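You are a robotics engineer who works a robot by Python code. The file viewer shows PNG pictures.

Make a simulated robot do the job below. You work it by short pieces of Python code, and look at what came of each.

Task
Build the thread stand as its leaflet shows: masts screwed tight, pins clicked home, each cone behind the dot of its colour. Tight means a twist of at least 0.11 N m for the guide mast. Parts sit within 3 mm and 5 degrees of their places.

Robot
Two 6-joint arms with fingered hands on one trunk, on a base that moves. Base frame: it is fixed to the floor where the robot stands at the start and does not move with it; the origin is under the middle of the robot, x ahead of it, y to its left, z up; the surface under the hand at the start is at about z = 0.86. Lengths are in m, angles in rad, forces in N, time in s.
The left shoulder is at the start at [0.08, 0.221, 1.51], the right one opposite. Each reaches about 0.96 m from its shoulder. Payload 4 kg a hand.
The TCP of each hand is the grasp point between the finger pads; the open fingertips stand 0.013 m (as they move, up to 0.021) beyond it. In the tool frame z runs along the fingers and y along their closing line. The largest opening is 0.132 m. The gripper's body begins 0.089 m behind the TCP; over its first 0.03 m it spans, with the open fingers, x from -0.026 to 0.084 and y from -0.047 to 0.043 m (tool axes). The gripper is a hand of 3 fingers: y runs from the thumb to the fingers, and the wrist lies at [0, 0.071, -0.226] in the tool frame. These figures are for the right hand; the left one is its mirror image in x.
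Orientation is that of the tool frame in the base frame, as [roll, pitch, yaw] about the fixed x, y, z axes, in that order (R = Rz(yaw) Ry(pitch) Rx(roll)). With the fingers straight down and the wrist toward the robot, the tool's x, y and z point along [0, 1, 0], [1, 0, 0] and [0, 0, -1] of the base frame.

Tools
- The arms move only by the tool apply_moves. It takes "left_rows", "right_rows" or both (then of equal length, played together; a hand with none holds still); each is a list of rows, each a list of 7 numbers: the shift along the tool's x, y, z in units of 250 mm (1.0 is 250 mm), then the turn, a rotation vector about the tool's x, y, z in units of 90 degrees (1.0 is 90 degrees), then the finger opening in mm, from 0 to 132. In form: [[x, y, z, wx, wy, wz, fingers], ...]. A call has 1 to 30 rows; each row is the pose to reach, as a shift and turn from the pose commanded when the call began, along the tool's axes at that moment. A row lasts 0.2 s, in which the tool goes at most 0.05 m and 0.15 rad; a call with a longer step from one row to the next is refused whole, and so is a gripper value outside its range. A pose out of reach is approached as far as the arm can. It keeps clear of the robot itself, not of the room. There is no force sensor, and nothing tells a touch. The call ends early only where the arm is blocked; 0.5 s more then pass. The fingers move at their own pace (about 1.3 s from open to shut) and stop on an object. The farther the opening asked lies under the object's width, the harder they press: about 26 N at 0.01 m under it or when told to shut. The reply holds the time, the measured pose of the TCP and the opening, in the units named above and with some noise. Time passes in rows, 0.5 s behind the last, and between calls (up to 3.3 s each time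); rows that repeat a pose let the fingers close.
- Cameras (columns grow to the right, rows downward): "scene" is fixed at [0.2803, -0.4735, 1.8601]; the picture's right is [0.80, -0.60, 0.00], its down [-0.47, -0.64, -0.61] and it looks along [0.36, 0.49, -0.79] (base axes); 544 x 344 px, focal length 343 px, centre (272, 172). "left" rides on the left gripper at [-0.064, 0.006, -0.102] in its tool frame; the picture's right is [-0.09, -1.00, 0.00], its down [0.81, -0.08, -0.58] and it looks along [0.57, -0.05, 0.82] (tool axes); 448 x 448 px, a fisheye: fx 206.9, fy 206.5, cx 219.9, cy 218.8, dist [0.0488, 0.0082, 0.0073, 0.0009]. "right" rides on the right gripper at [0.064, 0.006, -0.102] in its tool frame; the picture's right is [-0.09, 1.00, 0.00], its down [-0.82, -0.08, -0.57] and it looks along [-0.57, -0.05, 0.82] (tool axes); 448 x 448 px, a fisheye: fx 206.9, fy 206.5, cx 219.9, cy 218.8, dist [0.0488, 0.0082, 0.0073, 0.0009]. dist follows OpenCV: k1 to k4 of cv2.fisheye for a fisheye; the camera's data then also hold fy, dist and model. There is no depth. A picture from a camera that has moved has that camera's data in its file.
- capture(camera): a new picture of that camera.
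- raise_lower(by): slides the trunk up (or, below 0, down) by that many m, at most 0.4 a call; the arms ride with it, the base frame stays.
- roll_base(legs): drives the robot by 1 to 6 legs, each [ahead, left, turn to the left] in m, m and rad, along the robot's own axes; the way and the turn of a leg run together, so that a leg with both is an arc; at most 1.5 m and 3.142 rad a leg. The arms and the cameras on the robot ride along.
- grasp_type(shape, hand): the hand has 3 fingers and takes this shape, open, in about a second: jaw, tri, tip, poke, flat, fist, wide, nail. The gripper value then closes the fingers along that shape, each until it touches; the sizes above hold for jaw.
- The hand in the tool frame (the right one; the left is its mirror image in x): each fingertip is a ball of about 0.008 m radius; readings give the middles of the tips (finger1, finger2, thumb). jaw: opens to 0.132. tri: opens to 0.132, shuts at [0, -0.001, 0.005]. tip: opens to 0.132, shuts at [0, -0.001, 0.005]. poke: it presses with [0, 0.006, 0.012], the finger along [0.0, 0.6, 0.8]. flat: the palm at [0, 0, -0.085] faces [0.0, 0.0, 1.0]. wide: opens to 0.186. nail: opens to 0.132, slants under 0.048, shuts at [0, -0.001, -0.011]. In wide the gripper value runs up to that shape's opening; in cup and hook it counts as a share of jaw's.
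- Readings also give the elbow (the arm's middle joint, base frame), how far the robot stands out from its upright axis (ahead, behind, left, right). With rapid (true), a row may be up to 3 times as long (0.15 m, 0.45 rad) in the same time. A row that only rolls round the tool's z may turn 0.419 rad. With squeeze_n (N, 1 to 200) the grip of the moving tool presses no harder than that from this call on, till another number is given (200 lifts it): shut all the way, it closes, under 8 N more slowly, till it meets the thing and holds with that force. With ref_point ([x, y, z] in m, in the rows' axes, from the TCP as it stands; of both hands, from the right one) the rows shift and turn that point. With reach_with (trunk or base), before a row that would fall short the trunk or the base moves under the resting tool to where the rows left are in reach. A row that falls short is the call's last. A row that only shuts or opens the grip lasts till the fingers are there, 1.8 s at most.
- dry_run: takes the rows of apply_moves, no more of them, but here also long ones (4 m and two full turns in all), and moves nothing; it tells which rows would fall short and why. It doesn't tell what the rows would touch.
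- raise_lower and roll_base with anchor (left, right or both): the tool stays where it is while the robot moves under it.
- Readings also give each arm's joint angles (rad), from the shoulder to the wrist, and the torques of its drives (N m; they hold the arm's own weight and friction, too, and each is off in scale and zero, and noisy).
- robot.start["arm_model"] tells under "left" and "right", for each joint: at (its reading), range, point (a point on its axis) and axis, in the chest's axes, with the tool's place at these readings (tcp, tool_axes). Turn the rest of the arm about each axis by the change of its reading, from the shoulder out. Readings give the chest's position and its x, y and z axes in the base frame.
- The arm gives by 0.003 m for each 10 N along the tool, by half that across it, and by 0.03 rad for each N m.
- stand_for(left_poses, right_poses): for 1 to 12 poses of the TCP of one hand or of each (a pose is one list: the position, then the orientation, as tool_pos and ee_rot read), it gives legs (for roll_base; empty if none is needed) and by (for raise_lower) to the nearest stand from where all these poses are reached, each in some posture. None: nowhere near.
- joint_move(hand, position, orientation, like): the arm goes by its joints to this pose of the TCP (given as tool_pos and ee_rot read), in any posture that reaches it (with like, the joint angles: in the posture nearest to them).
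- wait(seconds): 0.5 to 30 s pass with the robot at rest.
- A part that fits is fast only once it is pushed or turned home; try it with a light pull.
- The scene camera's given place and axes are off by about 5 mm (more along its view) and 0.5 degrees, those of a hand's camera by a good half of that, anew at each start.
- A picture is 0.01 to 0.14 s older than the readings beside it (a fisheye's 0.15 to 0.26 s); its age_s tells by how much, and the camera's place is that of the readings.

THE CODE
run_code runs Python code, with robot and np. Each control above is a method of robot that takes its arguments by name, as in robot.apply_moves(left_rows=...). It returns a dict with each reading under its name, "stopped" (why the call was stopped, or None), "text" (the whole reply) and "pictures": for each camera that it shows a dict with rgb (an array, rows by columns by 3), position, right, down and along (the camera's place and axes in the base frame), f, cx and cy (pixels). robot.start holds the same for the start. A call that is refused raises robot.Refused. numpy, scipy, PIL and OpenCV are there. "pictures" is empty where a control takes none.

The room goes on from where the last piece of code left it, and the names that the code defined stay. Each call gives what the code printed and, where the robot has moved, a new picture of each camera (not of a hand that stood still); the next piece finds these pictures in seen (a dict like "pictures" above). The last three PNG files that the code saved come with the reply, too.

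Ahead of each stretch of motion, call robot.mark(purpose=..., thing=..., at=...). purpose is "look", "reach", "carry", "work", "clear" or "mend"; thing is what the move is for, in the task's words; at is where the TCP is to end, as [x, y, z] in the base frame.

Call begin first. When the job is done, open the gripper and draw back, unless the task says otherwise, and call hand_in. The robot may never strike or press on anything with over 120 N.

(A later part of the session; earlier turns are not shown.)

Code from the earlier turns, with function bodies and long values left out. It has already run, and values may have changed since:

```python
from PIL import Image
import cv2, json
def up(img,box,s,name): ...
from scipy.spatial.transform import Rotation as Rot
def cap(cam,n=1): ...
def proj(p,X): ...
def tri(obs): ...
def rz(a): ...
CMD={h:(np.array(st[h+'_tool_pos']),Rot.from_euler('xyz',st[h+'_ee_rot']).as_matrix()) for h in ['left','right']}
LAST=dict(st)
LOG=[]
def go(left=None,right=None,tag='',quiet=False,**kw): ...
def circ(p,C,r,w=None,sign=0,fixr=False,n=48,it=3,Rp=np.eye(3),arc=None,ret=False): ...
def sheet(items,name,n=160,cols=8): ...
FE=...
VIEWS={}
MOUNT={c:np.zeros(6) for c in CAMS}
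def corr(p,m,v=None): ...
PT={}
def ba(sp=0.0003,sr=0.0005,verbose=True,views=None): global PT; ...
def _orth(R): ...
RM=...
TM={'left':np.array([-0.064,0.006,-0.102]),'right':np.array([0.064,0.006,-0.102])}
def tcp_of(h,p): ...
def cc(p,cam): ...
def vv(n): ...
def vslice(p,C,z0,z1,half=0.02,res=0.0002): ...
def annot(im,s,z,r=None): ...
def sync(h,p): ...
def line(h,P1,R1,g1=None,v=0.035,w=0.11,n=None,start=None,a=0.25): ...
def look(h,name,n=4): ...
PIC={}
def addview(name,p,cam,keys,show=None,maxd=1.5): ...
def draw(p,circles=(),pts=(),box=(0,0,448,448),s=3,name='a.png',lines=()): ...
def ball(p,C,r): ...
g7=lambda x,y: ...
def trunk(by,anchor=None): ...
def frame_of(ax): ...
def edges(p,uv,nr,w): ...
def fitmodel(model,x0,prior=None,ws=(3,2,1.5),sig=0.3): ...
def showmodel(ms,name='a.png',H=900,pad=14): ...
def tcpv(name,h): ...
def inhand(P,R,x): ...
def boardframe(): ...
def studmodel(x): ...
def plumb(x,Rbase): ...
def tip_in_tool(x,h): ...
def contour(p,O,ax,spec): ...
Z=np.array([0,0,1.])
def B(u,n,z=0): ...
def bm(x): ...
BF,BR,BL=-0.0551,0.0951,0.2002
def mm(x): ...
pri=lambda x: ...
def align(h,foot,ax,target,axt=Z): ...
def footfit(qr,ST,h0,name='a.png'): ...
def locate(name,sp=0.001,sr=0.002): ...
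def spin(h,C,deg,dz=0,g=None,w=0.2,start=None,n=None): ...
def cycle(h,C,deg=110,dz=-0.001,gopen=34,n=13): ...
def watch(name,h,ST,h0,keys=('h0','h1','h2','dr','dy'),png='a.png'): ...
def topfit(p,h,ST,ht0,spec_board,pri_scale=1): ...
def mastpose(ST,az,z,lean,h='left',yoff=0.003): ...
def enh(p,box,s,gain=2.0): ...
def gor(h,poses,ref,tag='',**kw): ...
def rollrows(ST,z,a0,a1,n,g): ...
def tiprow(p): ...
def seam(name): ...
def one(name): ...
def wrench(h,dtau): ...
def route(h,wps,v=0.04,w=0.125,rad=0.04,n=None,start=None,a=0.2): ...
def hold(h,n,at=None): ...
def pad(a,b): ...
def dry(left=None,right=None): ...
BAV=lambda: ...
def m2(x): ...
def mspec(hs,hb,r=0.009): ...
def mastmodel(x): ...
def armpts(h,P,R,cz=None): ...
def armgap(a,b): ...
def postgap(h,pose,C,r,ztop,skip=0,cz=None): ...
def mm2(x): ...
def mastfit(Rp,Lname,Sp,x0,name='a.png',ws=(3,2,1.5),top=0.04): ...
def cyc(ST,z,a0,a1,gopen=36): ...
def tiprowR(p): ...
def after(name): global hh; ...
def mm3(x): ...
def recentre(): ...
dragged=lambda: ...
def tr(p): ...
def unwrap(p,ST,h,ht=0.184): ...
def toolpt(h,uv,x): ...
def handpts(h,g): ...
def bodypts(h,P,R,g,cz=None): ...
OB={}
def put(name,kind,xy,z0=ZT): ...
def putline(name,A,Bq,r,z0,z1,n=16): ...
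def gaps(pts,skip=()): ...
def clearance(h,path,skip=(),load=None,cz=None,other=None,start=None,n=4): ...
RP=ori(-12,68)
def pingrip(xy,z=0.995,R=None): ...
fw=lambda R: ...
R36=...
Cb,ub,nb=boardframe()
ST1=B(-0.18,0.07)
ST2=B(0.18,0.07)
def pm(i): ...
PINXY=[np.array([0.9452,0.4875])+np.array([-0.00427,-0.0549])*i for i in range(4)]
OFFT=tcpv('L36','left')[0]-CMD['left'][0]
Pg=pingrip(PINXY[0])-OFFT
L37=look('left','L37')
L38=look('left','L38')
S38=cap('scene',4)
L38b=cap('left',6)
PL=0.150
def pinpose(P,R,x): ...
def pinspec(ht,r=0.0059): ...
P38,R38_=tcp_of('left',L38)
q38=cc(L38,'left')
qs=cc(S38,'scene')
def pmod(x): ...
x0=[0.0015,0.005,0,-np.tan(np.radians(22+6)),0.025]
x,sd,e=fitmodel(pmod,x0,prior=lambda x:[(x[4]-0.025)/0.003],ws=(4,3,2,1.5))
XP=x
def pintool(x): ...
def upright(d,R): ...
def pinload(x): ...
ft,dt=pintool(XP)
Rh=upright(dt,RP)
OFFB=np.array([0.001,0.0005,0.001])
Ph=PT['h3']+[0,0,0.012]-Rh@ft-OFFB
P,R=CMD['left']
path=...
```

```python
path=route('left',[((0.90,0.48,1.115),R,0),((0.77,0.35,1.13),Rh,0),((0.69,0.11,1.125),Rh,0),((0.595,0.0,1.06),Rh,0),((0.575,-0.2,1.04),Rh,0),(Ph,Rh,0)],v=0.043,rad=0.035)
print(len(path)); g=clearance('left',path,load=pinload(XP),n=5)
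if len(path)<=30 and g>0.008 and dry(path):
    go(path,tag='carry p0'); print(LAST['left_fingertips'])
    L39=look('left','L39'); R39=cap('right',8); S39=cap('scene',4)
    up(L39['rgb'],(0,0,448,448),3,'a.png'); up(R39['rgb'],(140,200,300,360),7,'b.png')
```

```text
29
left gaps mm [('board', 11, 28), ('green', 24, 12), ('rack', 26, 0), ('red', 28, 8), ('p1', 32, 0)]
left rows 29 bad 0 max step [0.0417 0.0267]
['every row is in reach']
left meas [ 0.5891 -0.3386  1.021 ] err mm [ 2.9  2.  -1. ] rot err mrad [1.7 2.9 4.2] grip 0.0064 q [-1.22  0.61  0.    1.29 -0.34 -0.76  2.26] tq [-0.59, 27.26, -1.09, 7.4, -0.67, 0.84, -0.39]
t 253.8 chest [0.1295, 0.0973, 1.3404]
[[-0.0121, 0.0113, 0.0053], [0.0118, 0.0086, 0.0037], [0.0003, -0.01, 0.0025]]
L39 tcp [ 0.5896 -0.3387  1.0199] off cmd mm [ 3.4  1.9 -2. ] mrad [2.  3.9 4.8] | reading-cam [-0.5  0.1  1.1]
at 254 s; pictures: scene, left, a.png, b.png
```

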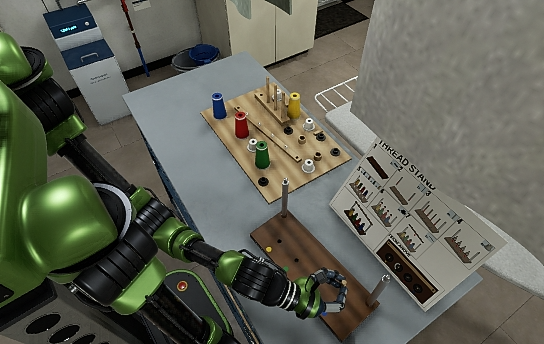

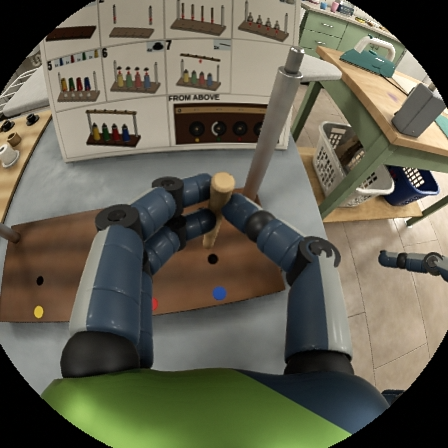

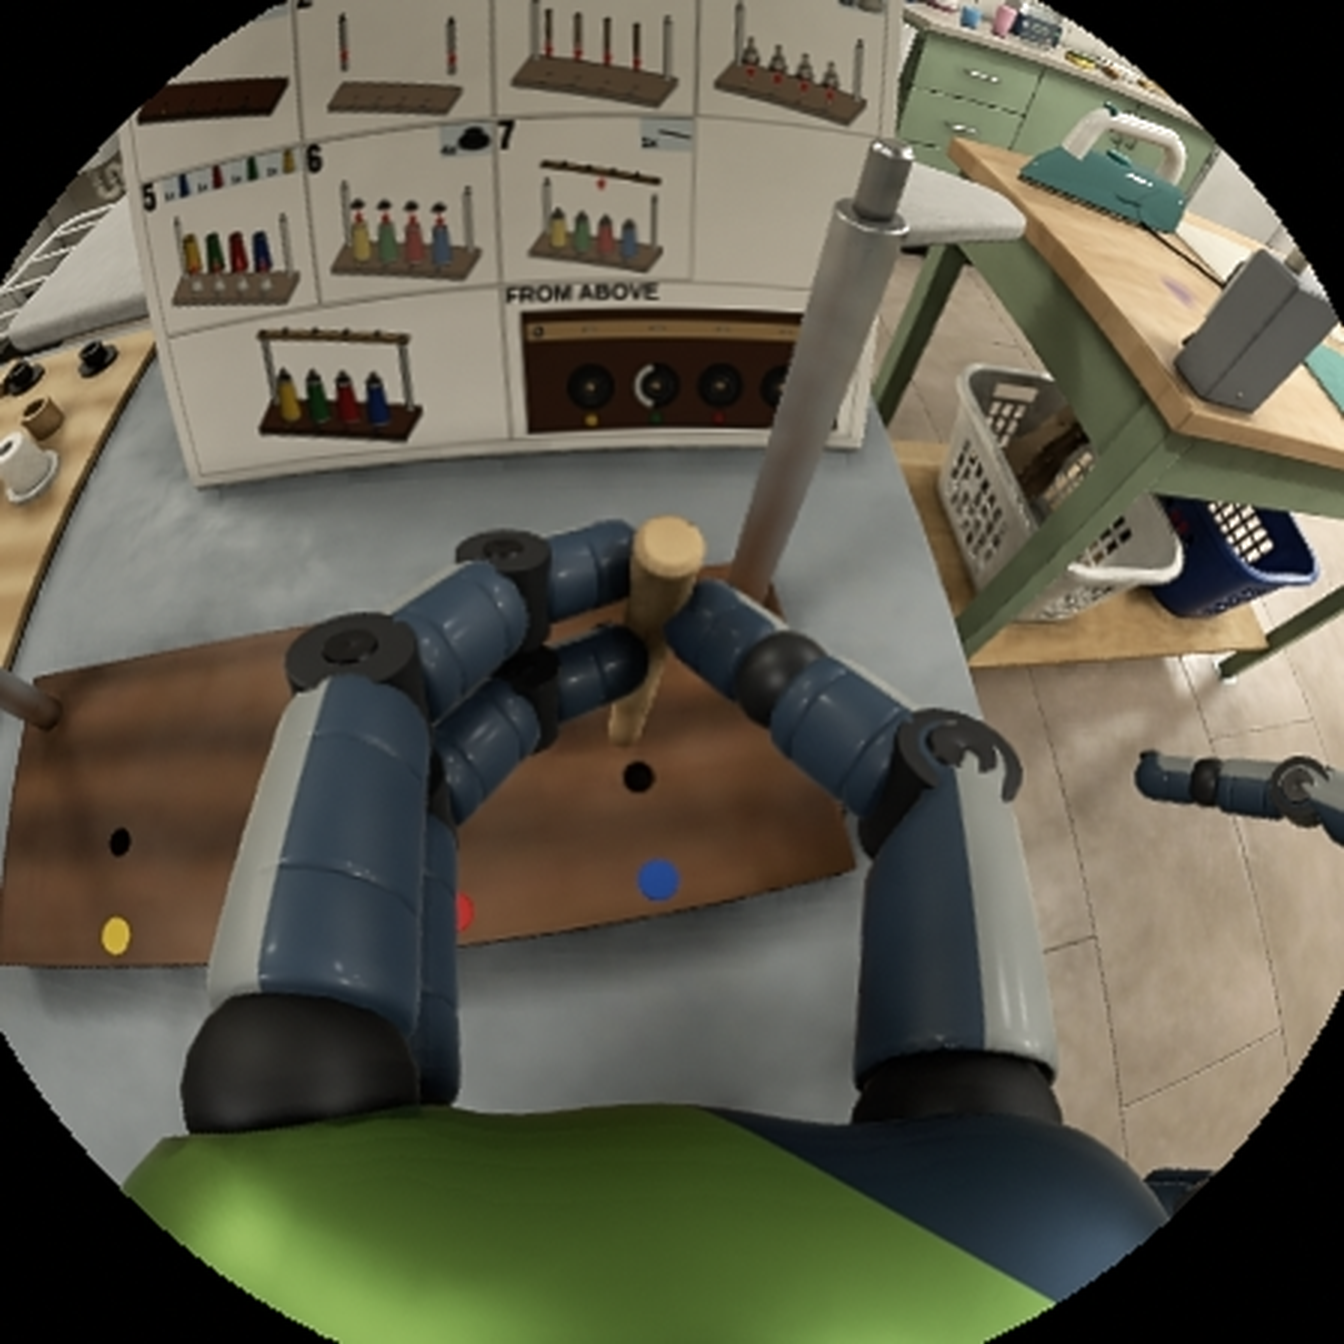

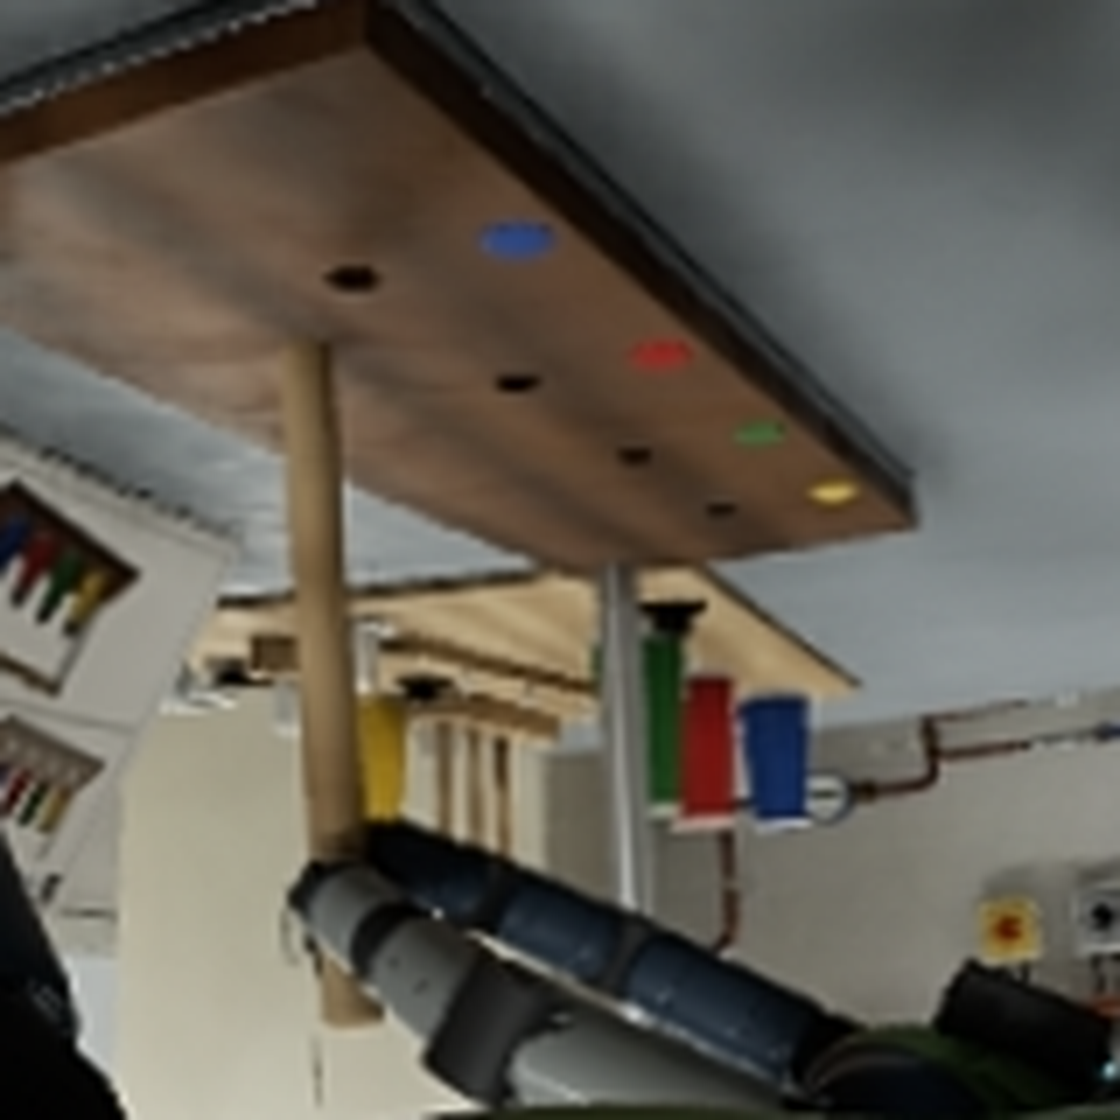

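```python
L39b=cap('left',6); print('change',np.abs(L39b['rgb'].astype(float)-L39['rgb'])[160:270,200:240].max())
HK=['h0','h1','h2','h3']; DK=['dy','dg','dr','db']
def fingermask(h,g):
    p=dict(L39); p['position']=TM[h].copy(); p['right'],p['down'],p['along']=RM[h].T; q=corr(p,MOUNT[h]); H=handpts(h,g)[:42]
    m=np.zeros((448,448),np.uint8); uv=proj(q,H[:,:3]); d=np.linalg.norm(H[:,:3]-q['position'],axis=1)
    for u,r in zip(uv,H[:,3]/d*215+3): cv2.circle(m,(int(u[0]),int(u[1])),int(r),1,-1)
    m[358:]=1; yy,xx=np.mgrid[:448,:448]; m[np.hypot(xx-220,yy-219)>243]=1; m[:5]=1; m[:,:5]=1; m[:,-5:]=1; return m
def visible(name,p,h,keys,maxd=6,g=None):
    m=fingermask(h,LAST[h+'_grip_width']*1000 if g is None else g); q=cc(p,h); ks=[]
    for k in keys:
        u=proj(q,PT[k])[0]; r=FE[k][1]/np.linalg.norm(PT[k]-q['position'])*215
        if 0<=u[0]<448 and 0<=u[1]<448 and not m[max(0,int(u[1]-r)):int(u[1]+r)+1,max(0,int(u[0]-r)):int(u[0]+r)+1].any(): ks.append(k)
    addview(name,p,h,ks,None,maxd=maxd); VIEWS[name]['skip']=True; return locate(name)
# the parked right camera, located on the board
def rightcam(p):
    def m(x):
        q=corr(p,MOUNT['right'],x); o=[(q,Cb,Z,[('l',B(0.19,BF),B(-0.19,BF),20),('l',B(BL,BF+0.005),B(BL,0.04),10),('l',B(0.1,BR),B(0.0,BR),6),('l',B(-BL,BF+0.005),B(-BL,0.04),8)]),(q,ST1,Z,[('s',0.02,0.009,0.1,0.009,1,8),('s',0.02,0.009,0.1,0.009,-1,8)]),(q,ST2,Z,[('s',0.01,0.009,0.06,0.009,1,8),('s',0.01,0.009,0.06,0.009,-1,8)])]
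        return o+[(q,PT[k],Z,[('c',0,0.0066,0,330,12)]) for k in HK]+[(q,PT[k],Z,[('c',0,0.0081,0,330,12)]) for k in DK]
    x,sd,e=fitmodel(m,np.zeros(6),prior=lambda x:np.r_[x[:3]/0.001,x[3:]/0.002],ws=(2.5,1.5,1.2)); return corr(p,MOUNT['right'],x),x,e
QR,dR,e=rightcam(R36); print(dR*1000,e)
def asview(Q,p):
    q=dict(Q); q['rgb']=p['rgb']; return q
def pinfit(name,Lp,Rp,hk,x0,ws=(4,2.5,1.5,1.2),png='a.png',keys=None):
    q=visible(name,Lp,'left',keys or HK+DK); P,R=tcpv(name,'left'); qr=asview(QR,Rp)
    def m(x):
        O,ax=pinpose(P,R,x); hb=x[4]-PL
        return [(q,O,ax,pinspec(x[4])),(qr,O,ax,[('s',hb+0.004,0.0059,-0.035,0.0059,1,16),('s',hb+0.004,0.0059,-0.035,0.0059,-1,16),('c',hb+0.0005,0.0055,-50,50,5)])]
    x,sd,e=fitmodel(m,x0,prior=lambda x:[(x[4]-x0[4])/0.003],ws=ws); O,ax=pinpose(P,R,x); foot=O+ax*(x[4]-PL)
    print('x',(x*1000).round(1),'angle',np.degrees(np.arctan(-x[3])).round(1),'err',round(e,2),'foot-hole mm',((foot-PT[hk])*1000).round(2),'axis',ax.round(4),'tcp-cmd',((P-CMD['left'][0])*1000).round(1))
    if png: showmodel(m(x)+[(q,PT[hk],Z,[('c',0,0.0066,0,330,12)]),(qr,PT[hk],Z,[('c',0,0.0066,0,330,12)])],png,H=500,pad=8)
    return x,foot,ax
XP2,foot,ax=pinfit('L39',L39,R39,'h3',[0.0015,0.007,-0.02,-np.tan(np.radians(33.5)),0.0255])
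```

```text
change 6.0
[ 0.4596  0.4924 -0.6908 -2.3722 -0.0518 -0.5007] 0.1351283256896603
L39 d [ 0.9  0.4 -0.3 -0.6 -0.7 -0.5] rms 0.072 4
x [   1.9    6.3  -41.5 -709.9   27.9] angle 35.4 err 0.14 foot-hole mm [14.91  3.79 13.11] axis [-0.1176 -0.0218  0.9928] tcp-cmd [ 2.7  1.2 -1.9]
at 254 s; pictures: a.png
```

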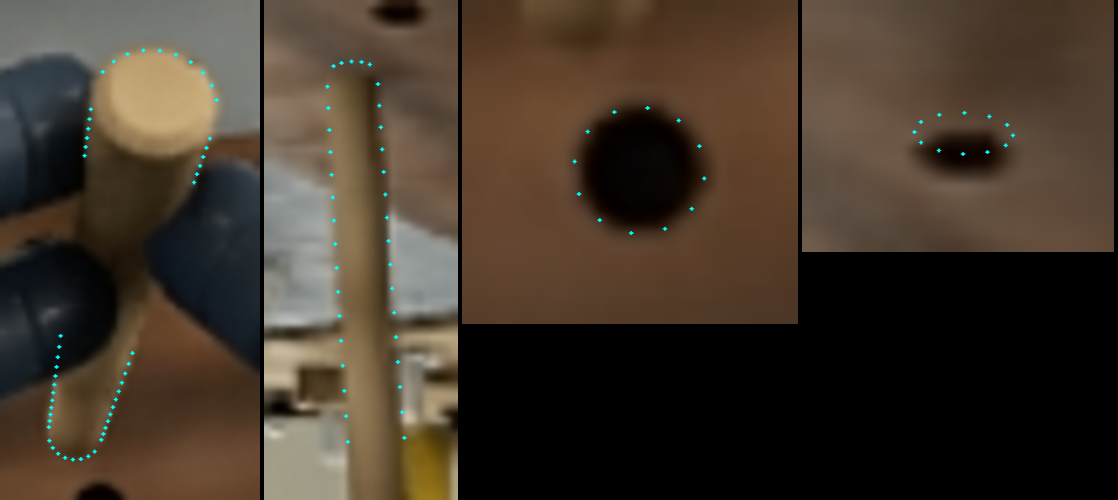

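```python
def pinfit(name,Lp,Rp,hk,x0,ws=(4,2.5,1.5,1.2),png='a.png',keys=None):
    q=visible(name,Lp,'left',keys or HK+DK); P,R=tcpv(name,'left'); qr=rightcam(Rp)[0]
    def m(x):
        O,ax=pinpose(P,R,x); hb=x[4]-PL
        return [(q,O,ax,pinspec(x[4])),(qr,O,ax,[('s',hb+0.004,0.0059,-0.035,0.0059,1,16),('s',hb+0.004,0.0059,-0.035,0.0059,-1,16),('c',hb+0.0005,0.0055,-50,50,5)])]
    x,sd,e=fitmodel(m,x0,prior=lambda x:[(x[4]-x0[4])/0.003],ws=ws); O,ax=pinpose(P,R,x); foot=O+ax*(x[4]-PL)
    print('x',(x*1000).round(1),'angle',np.degrees(np.arctan(-x[3])).round(1),'err',round(e,2),'foot-hole mm',((foot-PT[hk])*1000).round(2),'axis',ax.round(4),'tcp-cmd',((P-CMD['left'][0])*1000).round(1))
    if png: showmodel(m(x)+[(q,PT[hk],Z,[('c',0,0.0066,0,330,12)]),(qr,PT[hk],Z,[('c',0,0.0066,0,330,12)])],png,H=500,pad=8)
    return x,foot,ax
XP2,foot,ax=pinfit('L39',L39,R39,'h3',XP2,png='b.png')
def align(h,foot,ax,target,axt=Z):
    v=np.cross(ax,axt); s=np.linalg.norm(v); D=Rot.from_rotvec(v/max(s,1e-9)*np.arcsin(s)).as_matrix(); P,R=CMD[h]
    return np.array(target)+D@(P-foot),D@R
Pa,Ra=align('left',foot,ax,PT['h3']+[0,0,0.006])
robot.mark(purpose='carry',thing='first pin, over the hole behind the blue dot',at=Pa.tolist())
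go(line('left',Pa,Ra,0,n=4),tag='align p0',squeeze_n=7); print(LAST['left_fingertips'])
L40=look('left','L40'); R40=cap('right',8)
XP3,foot,ax=pinfit('L40',L40,R40,'h3',XP2)
```

```text
L39 d [ 0.9  0.4 -0.3 -0.6 -0.7 -0.5] rms 0.072 4
x [   1.9    6.5  -41.8 -707.2   27.7] angle 35.3 err 0.14 foot-hole mm [14.87  3.82 12.8 ] axis [-0.1159 -0.0224  0.993 ] tcp-cmd [ 2.7  1.2 -1.9]
left meas [ 0.5878 -0.339   1.0164] err mm [ 1.6  2.6 -0.7] rot err mrad [4.1 1.8 1.6] grip 0.0059 q [-1.2   0.63  0.    1.3  -0.23 -0.81  2.26] tq [-0.44, 27.66, -1.11, 7.4, -0.61, 0.7, -0.38]
t 255.8 chest [0.1296, 0.0972, 1.3403]
[[-0.0119, 0.0107, 0.0054], [0.0127, 0.0095, 0.0046], [-0.0002, -0.0117, 0.0045]]
L40 tcp [ 0.5894 -0.3401  1.0144] off cmd mm [ 3.2  1.5 -2.6] mrad [4.6 3.4 3.2] | reading-cam [-1.6  1.1  2. ]
L40 d [ 1.9  0.2 -1.1 -0.7 -0.2 -0.1] rms 0.046000000000000006 4
x [  -0.6    7.9  -78.1 -681.6   26.2] angle 34.3 err 0.23 foot-hole mm [-0.83  0.32  4.62] axis [ 0.0103 -0.0349  0.9993] tcp-cmd [ 2.3 -0.1 -1.5]
at 256 s; pictures: scene, left, b.png, a.png
```

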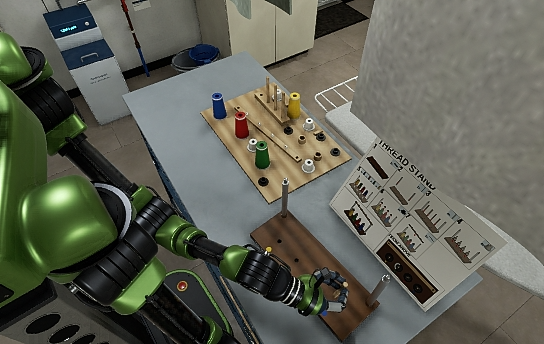

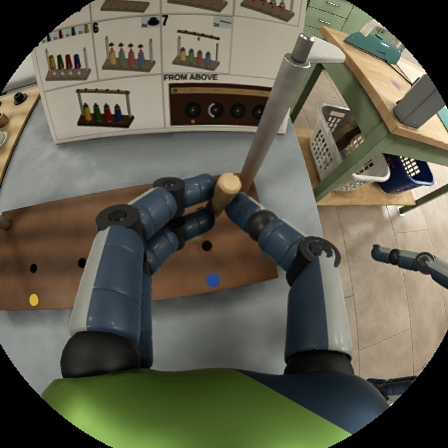

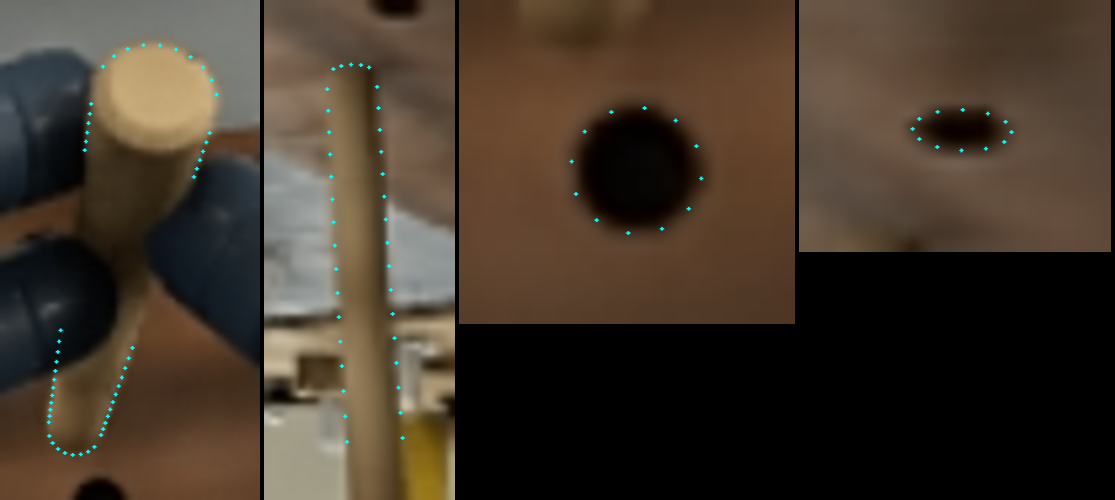

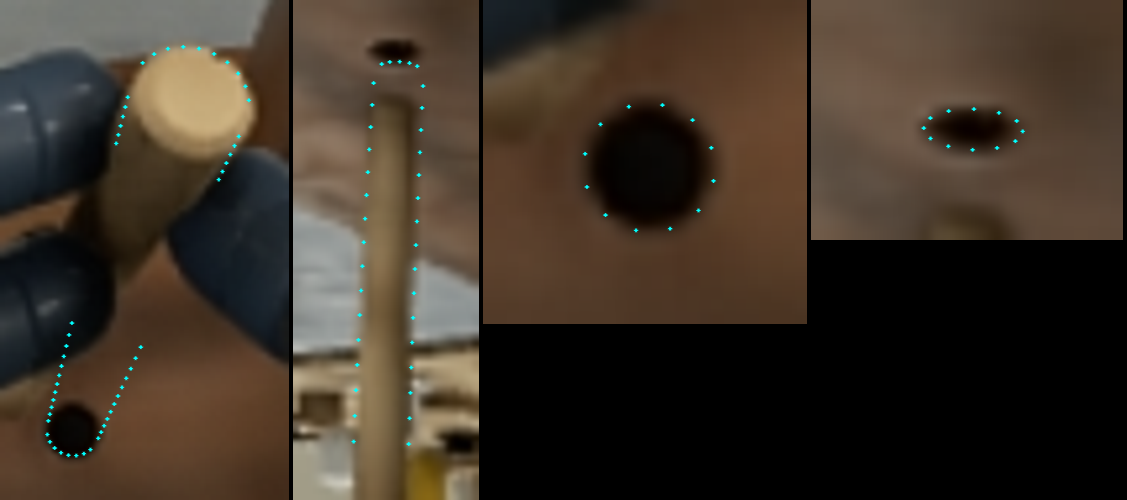

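```python
L41=look('left','L41',6); R41=look('right','R41',6); S41=cap('scene',6)
up(L41['rgb'],(120,130,340,350),4,'a.png')
q=cc(R41,'right'); u=proj(q,PT['h3'])[0]; print(u, proj(q,CMD['left'][0]))
up(R41['rgb'],(0,0,448,448),2,'b.png')
u=proj(S41,CMD['left'][0])[0].astype(int); print(u)
up(S41['rgb'],(u[0]-70,u[1]-60,u[0]+70,u[1]+70),7,'c.png')
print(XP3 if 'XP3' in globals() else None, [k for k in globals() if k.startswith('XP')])
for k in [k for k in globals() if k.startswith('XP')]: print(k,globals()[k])
print(L41['reading']['text'])
```

```text
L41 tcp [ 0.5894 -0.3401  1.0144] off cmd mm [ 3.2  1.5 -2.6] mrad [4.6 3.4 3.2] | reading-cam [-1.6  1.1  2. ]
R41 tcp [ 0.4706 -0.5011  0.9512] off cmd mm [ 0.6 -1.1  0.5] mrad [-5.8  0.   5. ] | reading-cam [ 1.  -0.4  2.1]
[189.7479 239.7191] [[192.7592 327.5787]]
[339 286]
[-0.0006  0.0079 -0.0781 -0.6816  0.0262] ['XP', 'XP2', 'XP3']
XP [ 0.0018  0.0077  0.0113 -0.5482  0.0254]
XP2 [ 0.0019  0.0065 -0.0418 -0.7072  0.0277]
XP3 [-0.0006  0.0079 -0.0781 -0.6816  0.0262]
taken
at 256 s; pictures: a.png, b.png, c.png
```

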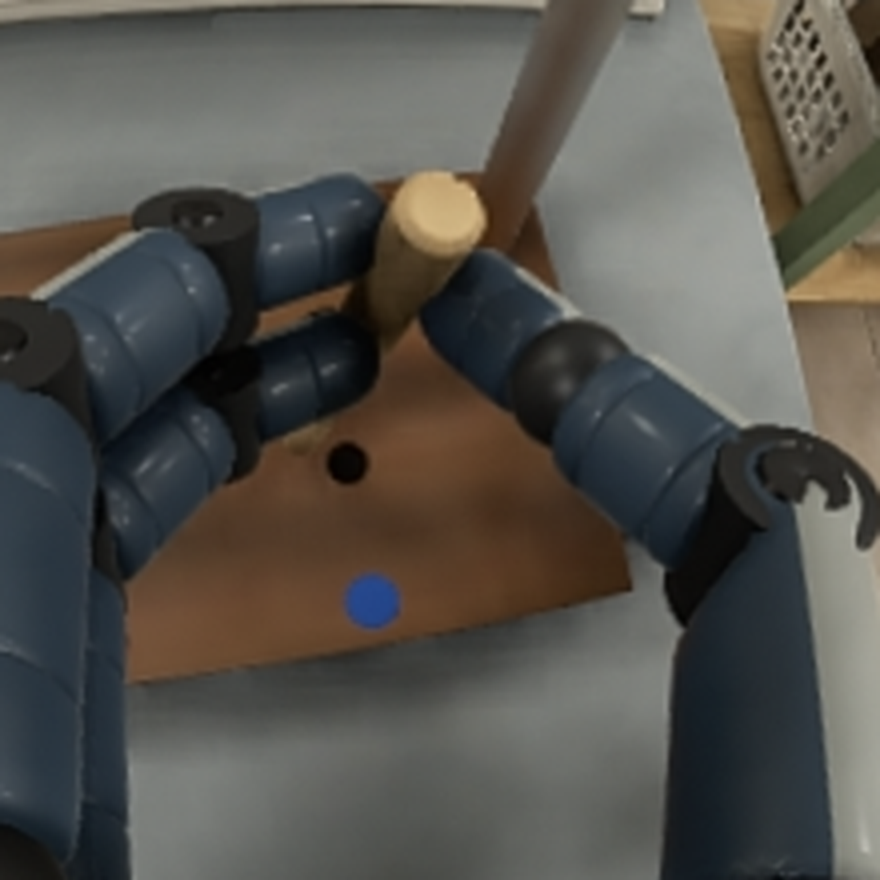

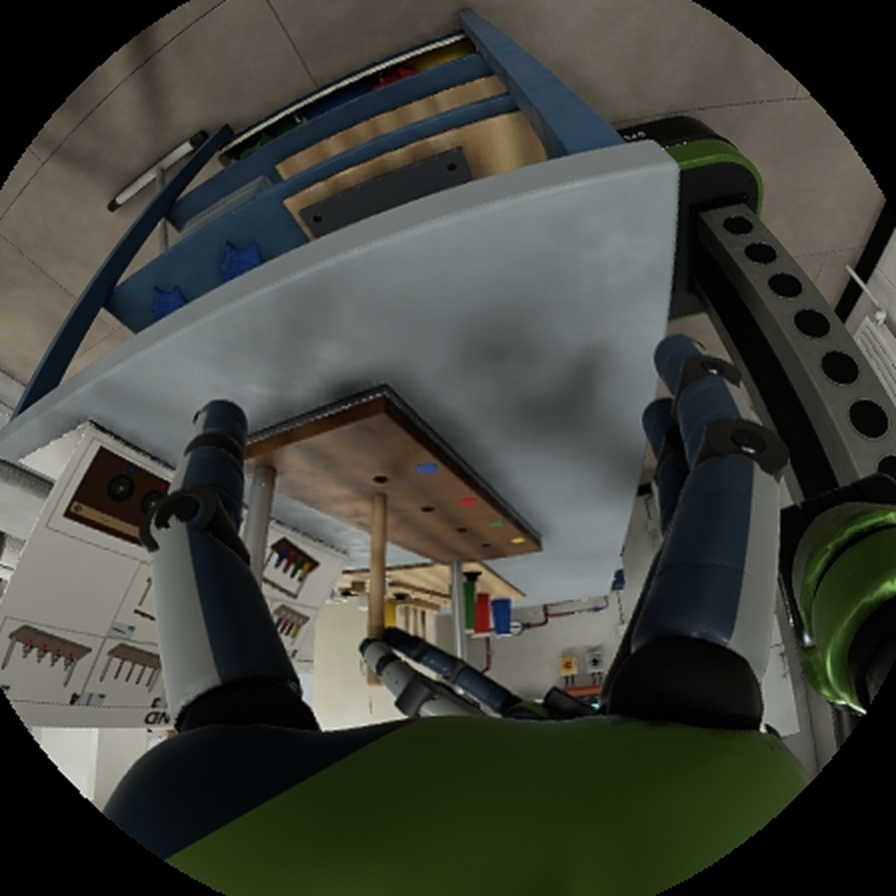

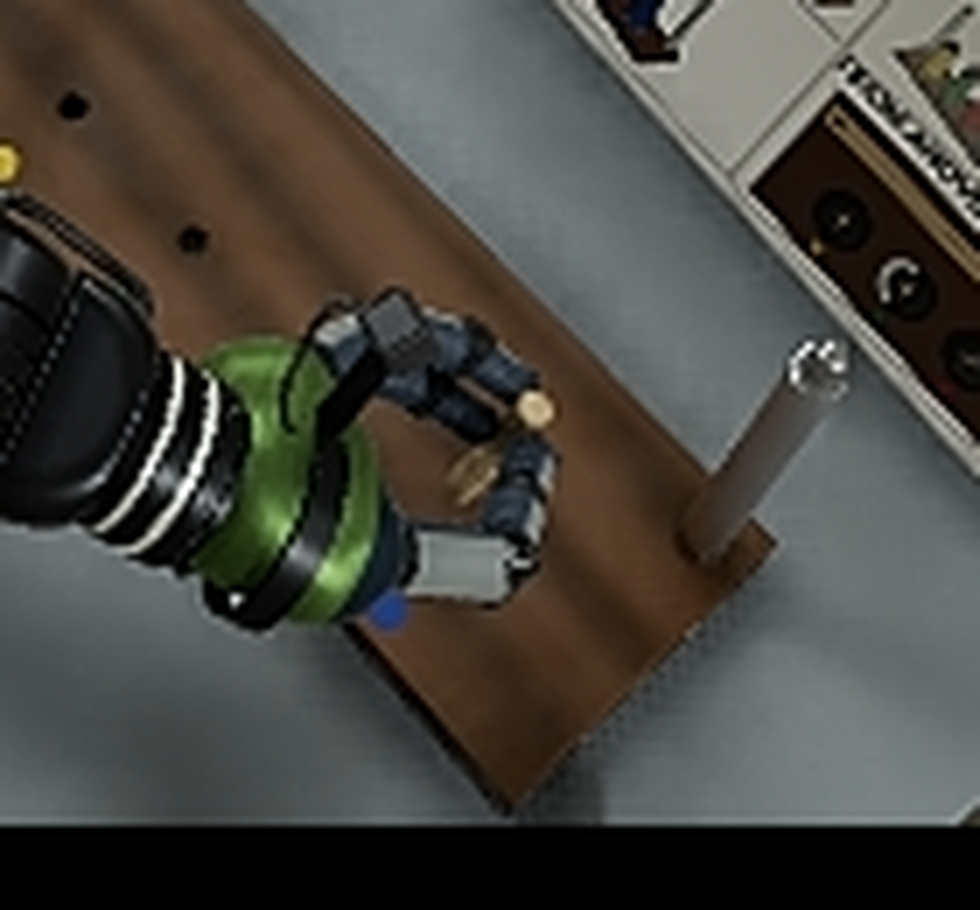

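```python
q=visible('L41',L41,'left',HK+DK); P,R=tcpv('L41','left'); qr,dr,er=rightcam(R41); print(P,dr*1000,er)
Image.fromarray(enh(L41,(180,215,225,260),18,2.2)).save('a.png')
Image.fromarray(enh(R41,(165,225,215,350),8,1.6)).save('b.png')
top,e=tri([(q,(229.6,181.5)),(qr,(187.5,341.5))]); print(top,e)
foot,e=tri([(q,(196.8,238.5)),(qr,(189.7,247.0))]); print(foot,e,foot-PT['h3'],np.linalg.norm(top-foot))
```

```text
L41 d [ 2.   0.2 -1.1 -0.7 -0.3 -0.1] rms 0.047 4
[ 0.5885 -0.3418  1.0156] [ 0.1361  0.2346 -0.9787 -1.0315 -1.2458  0.7216] 0.12413813776764399
[ 0.5939 -0.3445  1.0375] [array([-0.46,  0.94]), array([-0.34,  0.19])]
[ 0.6018 -0.3289  0.8908] [array([-0.14,  0.38]), array([-0.28,  0.06])] [0.0076 0.0108 0.008 ] 0.14773120665261683
at 256 s; pictures: a.png, b.png
```

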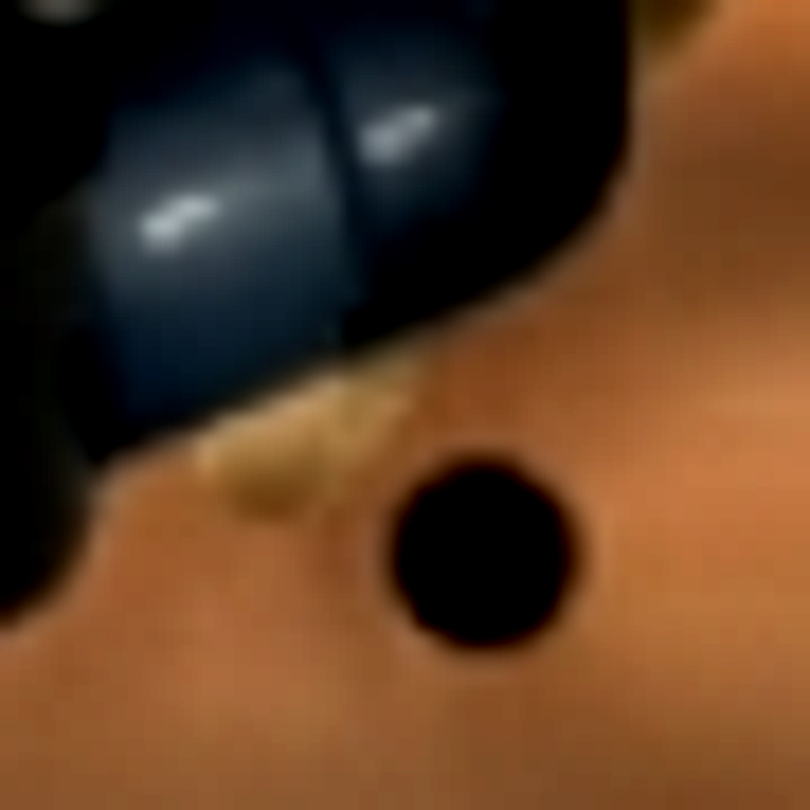

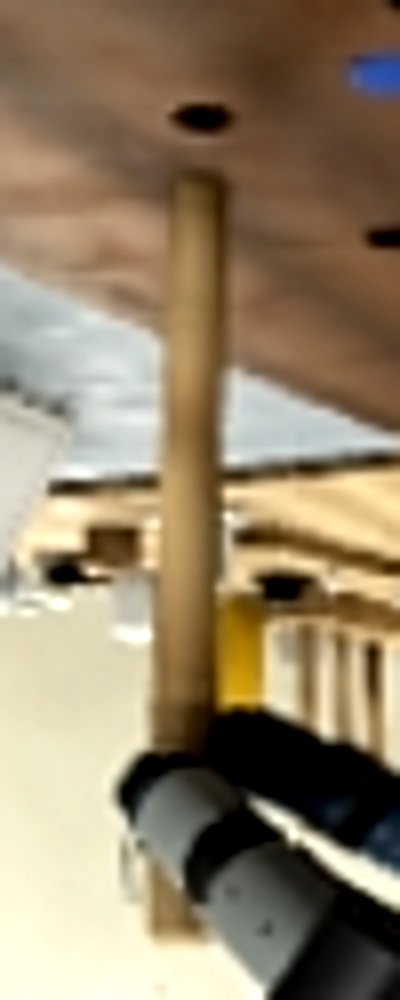

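```python
def pinw(x):
    ax=np.array([x[3],x[4],1.0]); return np.array(x[:3]),ax/np.linalg.norm(ax)
def pinfitw(q,qr,foot,ax,ws=(2.5,1.5,1.2),png='a.png',lspec=None,rspec=None,hk='h3'):
    r=0.0059
    lspec=lspec or [('c',PL-0.0012,r,110,250,10),('s',PL-0.003,r,PL-0.012,r,1,6),('s',PL-0.003,r,PL-0.012,r,-1,6),('c',0.001,r,-60,60,8)]
    rspec=rspec or [('s',0.004,r,0.10,r,1,20),('s',0.004,r,0.10,r,-1,20),('c',0.0005,0.0055,-50,50,5),('c',PL-0.0005,0.0055,-50,50,5)]
    def m(x):
        O,a=pinw(x); return [(q,O,a,lspec),(qr,O,a,rspec)]
    x,sd,e=fitmodel(m,np.r_[foot,ax[:2]/ax[2]],ws=ws); O,a=pinw(x)
    print('foot-hole',((O-PT[hk])*1000).round(2),'axis',a.round(4),'sd',(sd*1000).round(2),'err',round(e,2))
    if png: showmodel(m(x),png,H=800,pad=8)
    return O,a
ax=(top-foot)/np.linalg.norm(top-foot)
F1,A1=pinfitw(q,qr,foot-[0,0,0.001],ax)
def intool(P,R,O,a):
    o=R.T@(O-P); d=R.T@a; t=-o[0]/d[0]; c=o+d*t
    print('at x=0: y,z',(c[1:]*1000).round(1),'slopes',(d[1:]/-d[0]).round(3),'angle',np.degrees(np.arctan2(-d[2],-d[0])).round(1),'top above',round((PL-t)*1000,1)); return np.r_[c[1:],d[1:]/-d[0],PL-t]
XP4=intool(P,R,F1,A1)
print({k:v for k,v in LAST.items() if 'left' in k and ('tip' in k or 'grip' in k or 'finger' in k or 'thumb' in k)})
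```

```text
foot-hole [ 7.93 12.3   7.29] axis [-0.0568 -0.1156  0.9917] sd [0.2  0.27 0.15 1.64 2.03] err 0.16
at x=0: y,z [1.7 8. ] slopes [-0.199 -0.757] angle 37.1 top above 28.1
{'left_grip_width': 0.0059, 'left_fingertips': [[-0.0119, 0.0107, 0.0054], [0.0127, 0.0095, 0.0046], [-0.0002, -0.0117, 0.0045]]}
at 256 s; pictures: a.png
```

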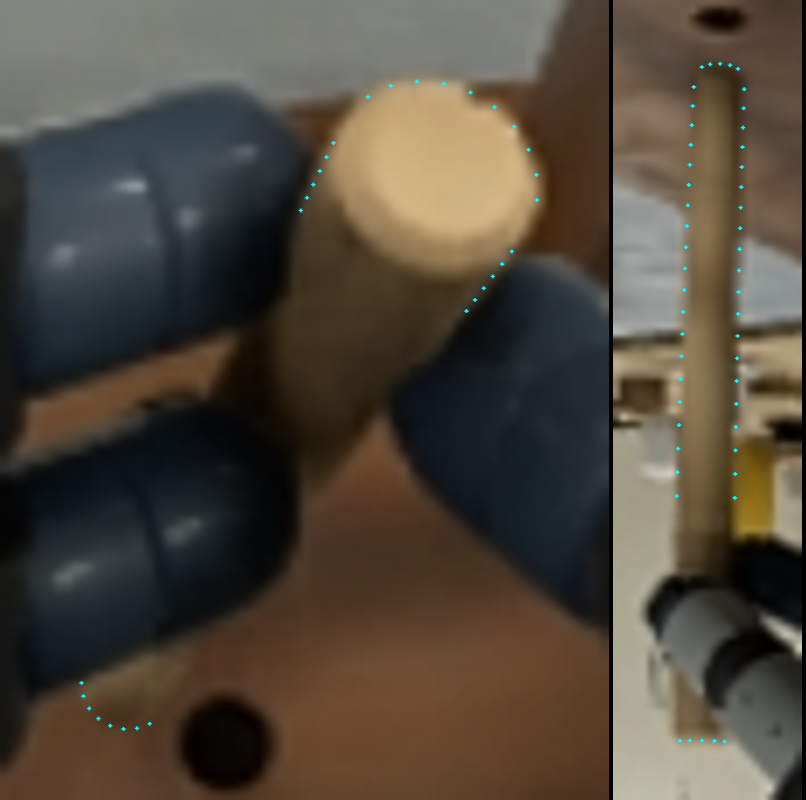

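```python
for k in ['L37','L38','L39','L40','L41']:
    rd=PIC[k]['reading']; print(k,{a:b for a,b in rd.items() if a in('clock','left_grip_width','left_fingertips')}, PIC[k].get('age_s'))
print(LAST.keys()); print(LAST['clock'], LAST.get('pictures',{}).keys() if LAST.get('pictures') else None)
ims=[PIC[k]['rgb'] for k in ['L38','L39']]
if LAST.get('pictures') and 'left' in LAST['pictures']: ims.append(LAST['pictures']['left']['rgb'])
if 'left' in seen: ims.append(seen['left']['rgb'])
ims+= [PIC['L40']['rgb'],PIC['L41']['rgb']]
Image.fromarray(np.hstack([np.array(Image.fromarray(i).crop((185,165,255,255)).resize((280,360),Image.BICUBIC)) for i in ims])).save('a.png')
```

```text
L37 {} 0.214
L38 {} 0.213
L39 {} 0.193
L40 {} 0.192
L41 {} 0.192
dict_keys(['stopped', 'text', 'clock', 'left_tool_pos', 'left_ee_rot', 'left_grip_width', 'left_shape', 'left_fingertips', 'left_joint angles', 'left_joint torques', 'left_elbow', 'right_tool_pos', 'right_ee_rot', 'right_grip_width', 'right_shape', 'right_fingertips', 'right_joint angles', 'right_joint torques', 'right_elbow', 'trunk travel left (down, up)', 'robot x, y, heading', 'stands out', 'chest position', 'chest axes', 'pictures', 'arm_model', "left joints allow a turn about the tool's z of", "right joints allow a turn about the tool's z of"])
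255.8 dict_keys(['scene', 'right', 'left'])
at 256 s; pictures: a.png
```

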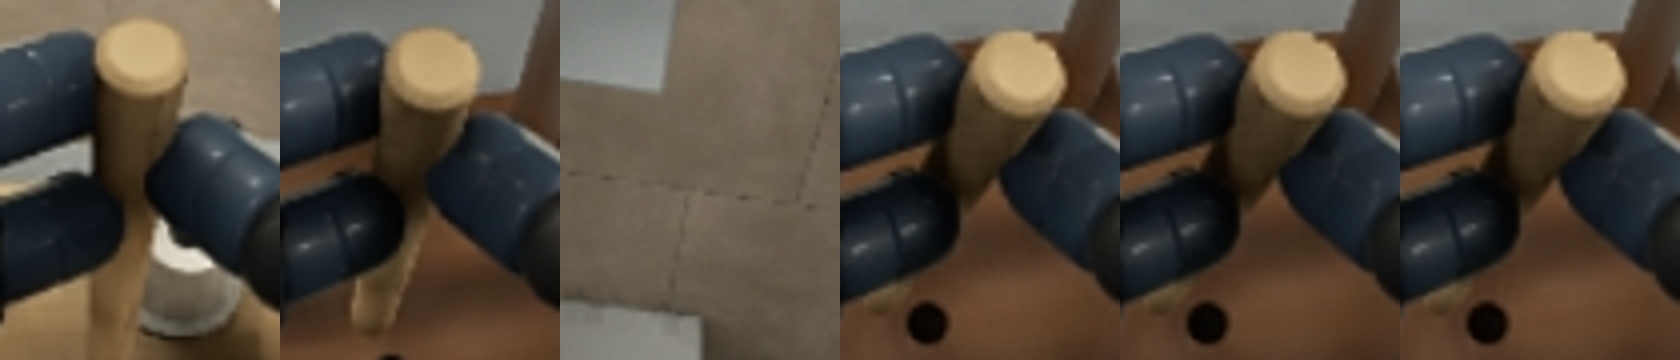

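```python
for l in LOG[-5:]:
    print(l['tag'],l['r']['clock'],l['r']['left_grip_width'],l['r']['left_fingertips'],list(l['pics'].keys()))
print(LOG[-1]['r']['text'][:600])
ims=[LOG[-2]['pics']['left']['rgb'],PIC['L39']['rgb'],LOG[-1]['pics']['left']['rgb'],PIC['L41']['rgb']]
Image.fromarray(np.hstack([np.array(Image.fromarray(i).crop((185,165,255,255)).resize((420,540),Image.BICUBIC)) for i in ims])).save('a.png')
```

```text
trunk 242.7 0.0349 [[-0.012, 0.0247, 0.0052], [0.0118, 0.0255, 0.0048], [0.0, -0.0261, 0.0039]] []
grip p0 245.9 0.0074 [[-0.012, 0.0126, 0.0055], [0.0125, 0.0105, 0.0038], [0.0, -0.01, 0.0026]] []
lift p0 247.3 0.0075 [[-0.012, 0.0126, 0.0055], [0.0118, 0.0086, 0.0037], [-0.0001, -0.0092, 0.0029]] []
carry p0 253.8 0.0064 [[-0.0121, 0.0113, 0.0053], [0.0118, 0.0086, 0.0037], [0.0003, -0.01, 0.0025]] []
align p0 255.8 0.0059 [[-0.0119, 0.0107, 0.0054], [0.0127, 0.0095, 0.0046], [-0.0002, -0.0117, 0.0045]] []
clock: 255.8
left_tool_pos: [0.5878, -0.339, 1.0164]
left_ee_rot: [-3.085, 0.957, 2.981]
left_grip_width: 0.0059
left_shape: jaw
left_fingertips: [[-0.0119, 0.0107, 0.0054], [0.0127, 0.0095, 0.0046], [-0.0002, -0.0117, 0.0045]]
left_joint angles: [-1.196, 0.634, 0.0, 1.297, -0.232, -0.81, 2.26]
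left_joint torques: [-0.44, 27.66, -1.11, 7.4, -0.61, 0.7, -0.38]
left_elbow: [0.3001, 0.086, 1.06]
right_tool_pos: [0.4716, -0.5015, 0.9533]
right_ee_rot: [-3.137, 0.43, -1.913]
right_grip_width: 0.1311
right_shape: jaw
right_fingertips: [[0.0113, 0.0741, 0.0046], [-0.0117, 0.0741, 0.0049], [0.0, -0.07
Traceback (most recent call last):
  File "code82", line 4, in <module>
    ims=[LOG[-2]['pics']['left']['rgb'],PIC['L39']['rgb'],LOG[-1]['pics']['left']['rgb'],PIC['L41']['rgb']]
         ~~~~~~~~~~~~~~~^^^^^^^^
KeyError: 'left'
at 256 s; pictures: none, as the robot has not moved
```

```python
P0,R0c=CMD['left']; e=PT['h3']-F1
Pa=P0+e*[0.6,0.6,0]+[0,0,-0.0025]; Pb=P0+e*[1,1,0]+[0,0,-0.0048]; Pc=P0+e+[0,0,-0.002]
robot.mark(purpose='carry',thing='first pin',at=[float(v) for v in Pc])
go(left=[(Pa,R0c,0),(Pb,R0c,0),(Pc,R0c,0)],tag='p0 to mouth')
L42=look('left','L42',4); R42=look('right','R42',4)
q=visible('L42',L42,'left',HK+DK); P,R=tcpv('L42','left'); qr,dr,er=rightcam(R42)
Image.fromarray(np.hstack([enh(L42,(170,160,270,270),7,1.8),enh(R42,(165,225,215,335),7,1.6)])).save('b.png')
print(LAST['left_fingertips'],LAST['left_grip_width'])
```

```text
left meas [ 0.5799 -0.3515  1.0076] err mm [ 1.7  2.4 -0.2] rot err mrad [3. 2. 4.] grip 0.0059 q [-1.22  0.65  0.    1.24 -0.27 -0.78  2.3 ] tq [-0.79, 25.35, -1.0, 6.0, -0.43, 0.37, -0.25]
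t 256.7 chest [0.1294, 0.0972, 1.3404]
L42 tcp [ 0.5814 -0.3524  1.0071] off cmd mm [ 3.2  1.5 -0.7] mrad [1.4 1.6 3.8] | reading-cam [-1.5  0.9  0.5]
R42 tcp [ 0.4705 -0.501   0.9513] off cmd mm [ 0.5 -1.   0.6] mrad [-6.1 -0.1  5. ] | reading-cam [ 1.1 -0.4  2.2]
L42 d [ 0.7 -0.4 -2.1 -0.4 -2.8 -0.4] rms 0.045000000000000005 4
[[-0.0119, 0.0107, 0.0054], [0.0127, 0.0095, 0.0046], [-0.0002, -0.0117, 0.0045]] 0.0059
at 257 s; pictures: scene, left, b.png
```

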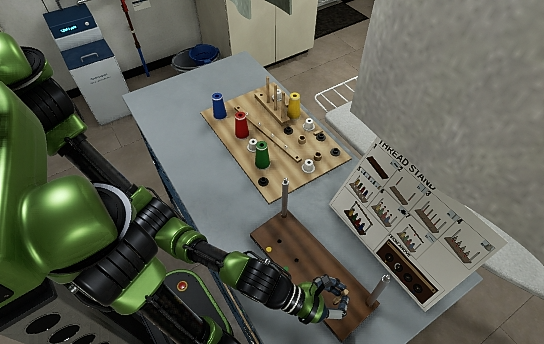

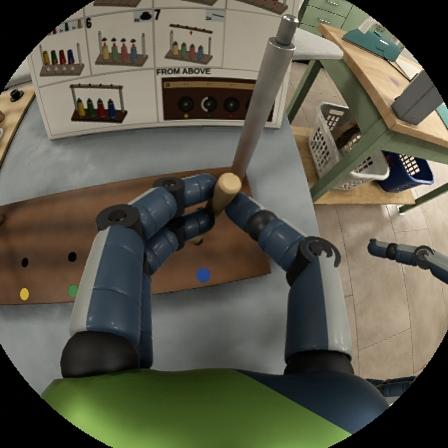

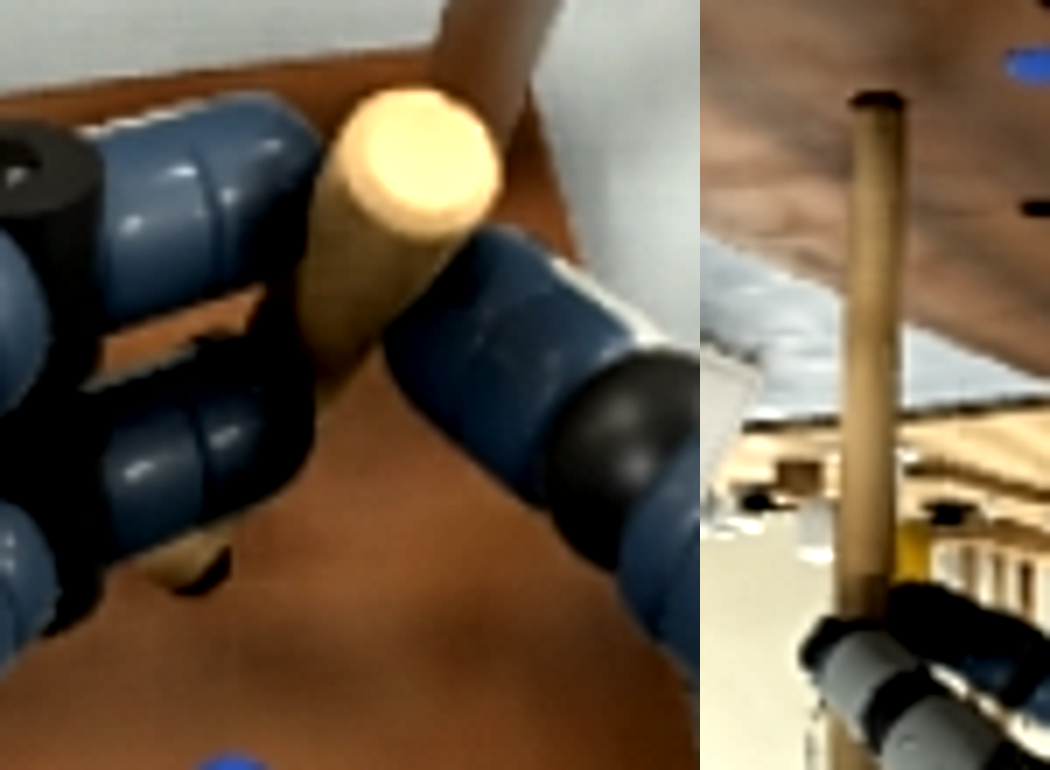

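```python
r=0.0059
F2,A2=pinfitw(q,qr,F1+(P-tcpv('L41','left')[0]),A1,rspec=[('s',0.004,r,0.10,r,1,20),('s',0.004,r,0.10,r,-1,20),('c',PL-0.0005,0.0055,-50,50,5)],lspec=[('c',PL-0.0012,r,110,250,10),('s',PL-0.003,r,PL-0.012,r,1,6),('s',PL-0.003,r,PL-0.012,r,-1,6),('c',0.001,r,-30,60,8)])
XP5=intool(P,R,F2,A2); print(P,(P-CMD['left'][0])*1000)
Image.fromarray(np.hstack([enh(L42,(188,228,212,252),25,2.5),enh(R42,(178,230,202,254),25,2.0)])).save('b.png')
```

```text
foot-hole [-0.54  1.28  0.08] axis [-0.0461 -0.1148  0.9923] sd [0.17 0.31 0.16 1.42 2.3 ] err 0.15
at x=0: y,z [1.5 8.4] slopes [-0.194 -0.737] angle 36.4 top above 27.5
[ 0.581  -0.3524  1.0092] [2.7989 1.4474 1.458 ]
at 257 s; pictures: a.png, b.png
```

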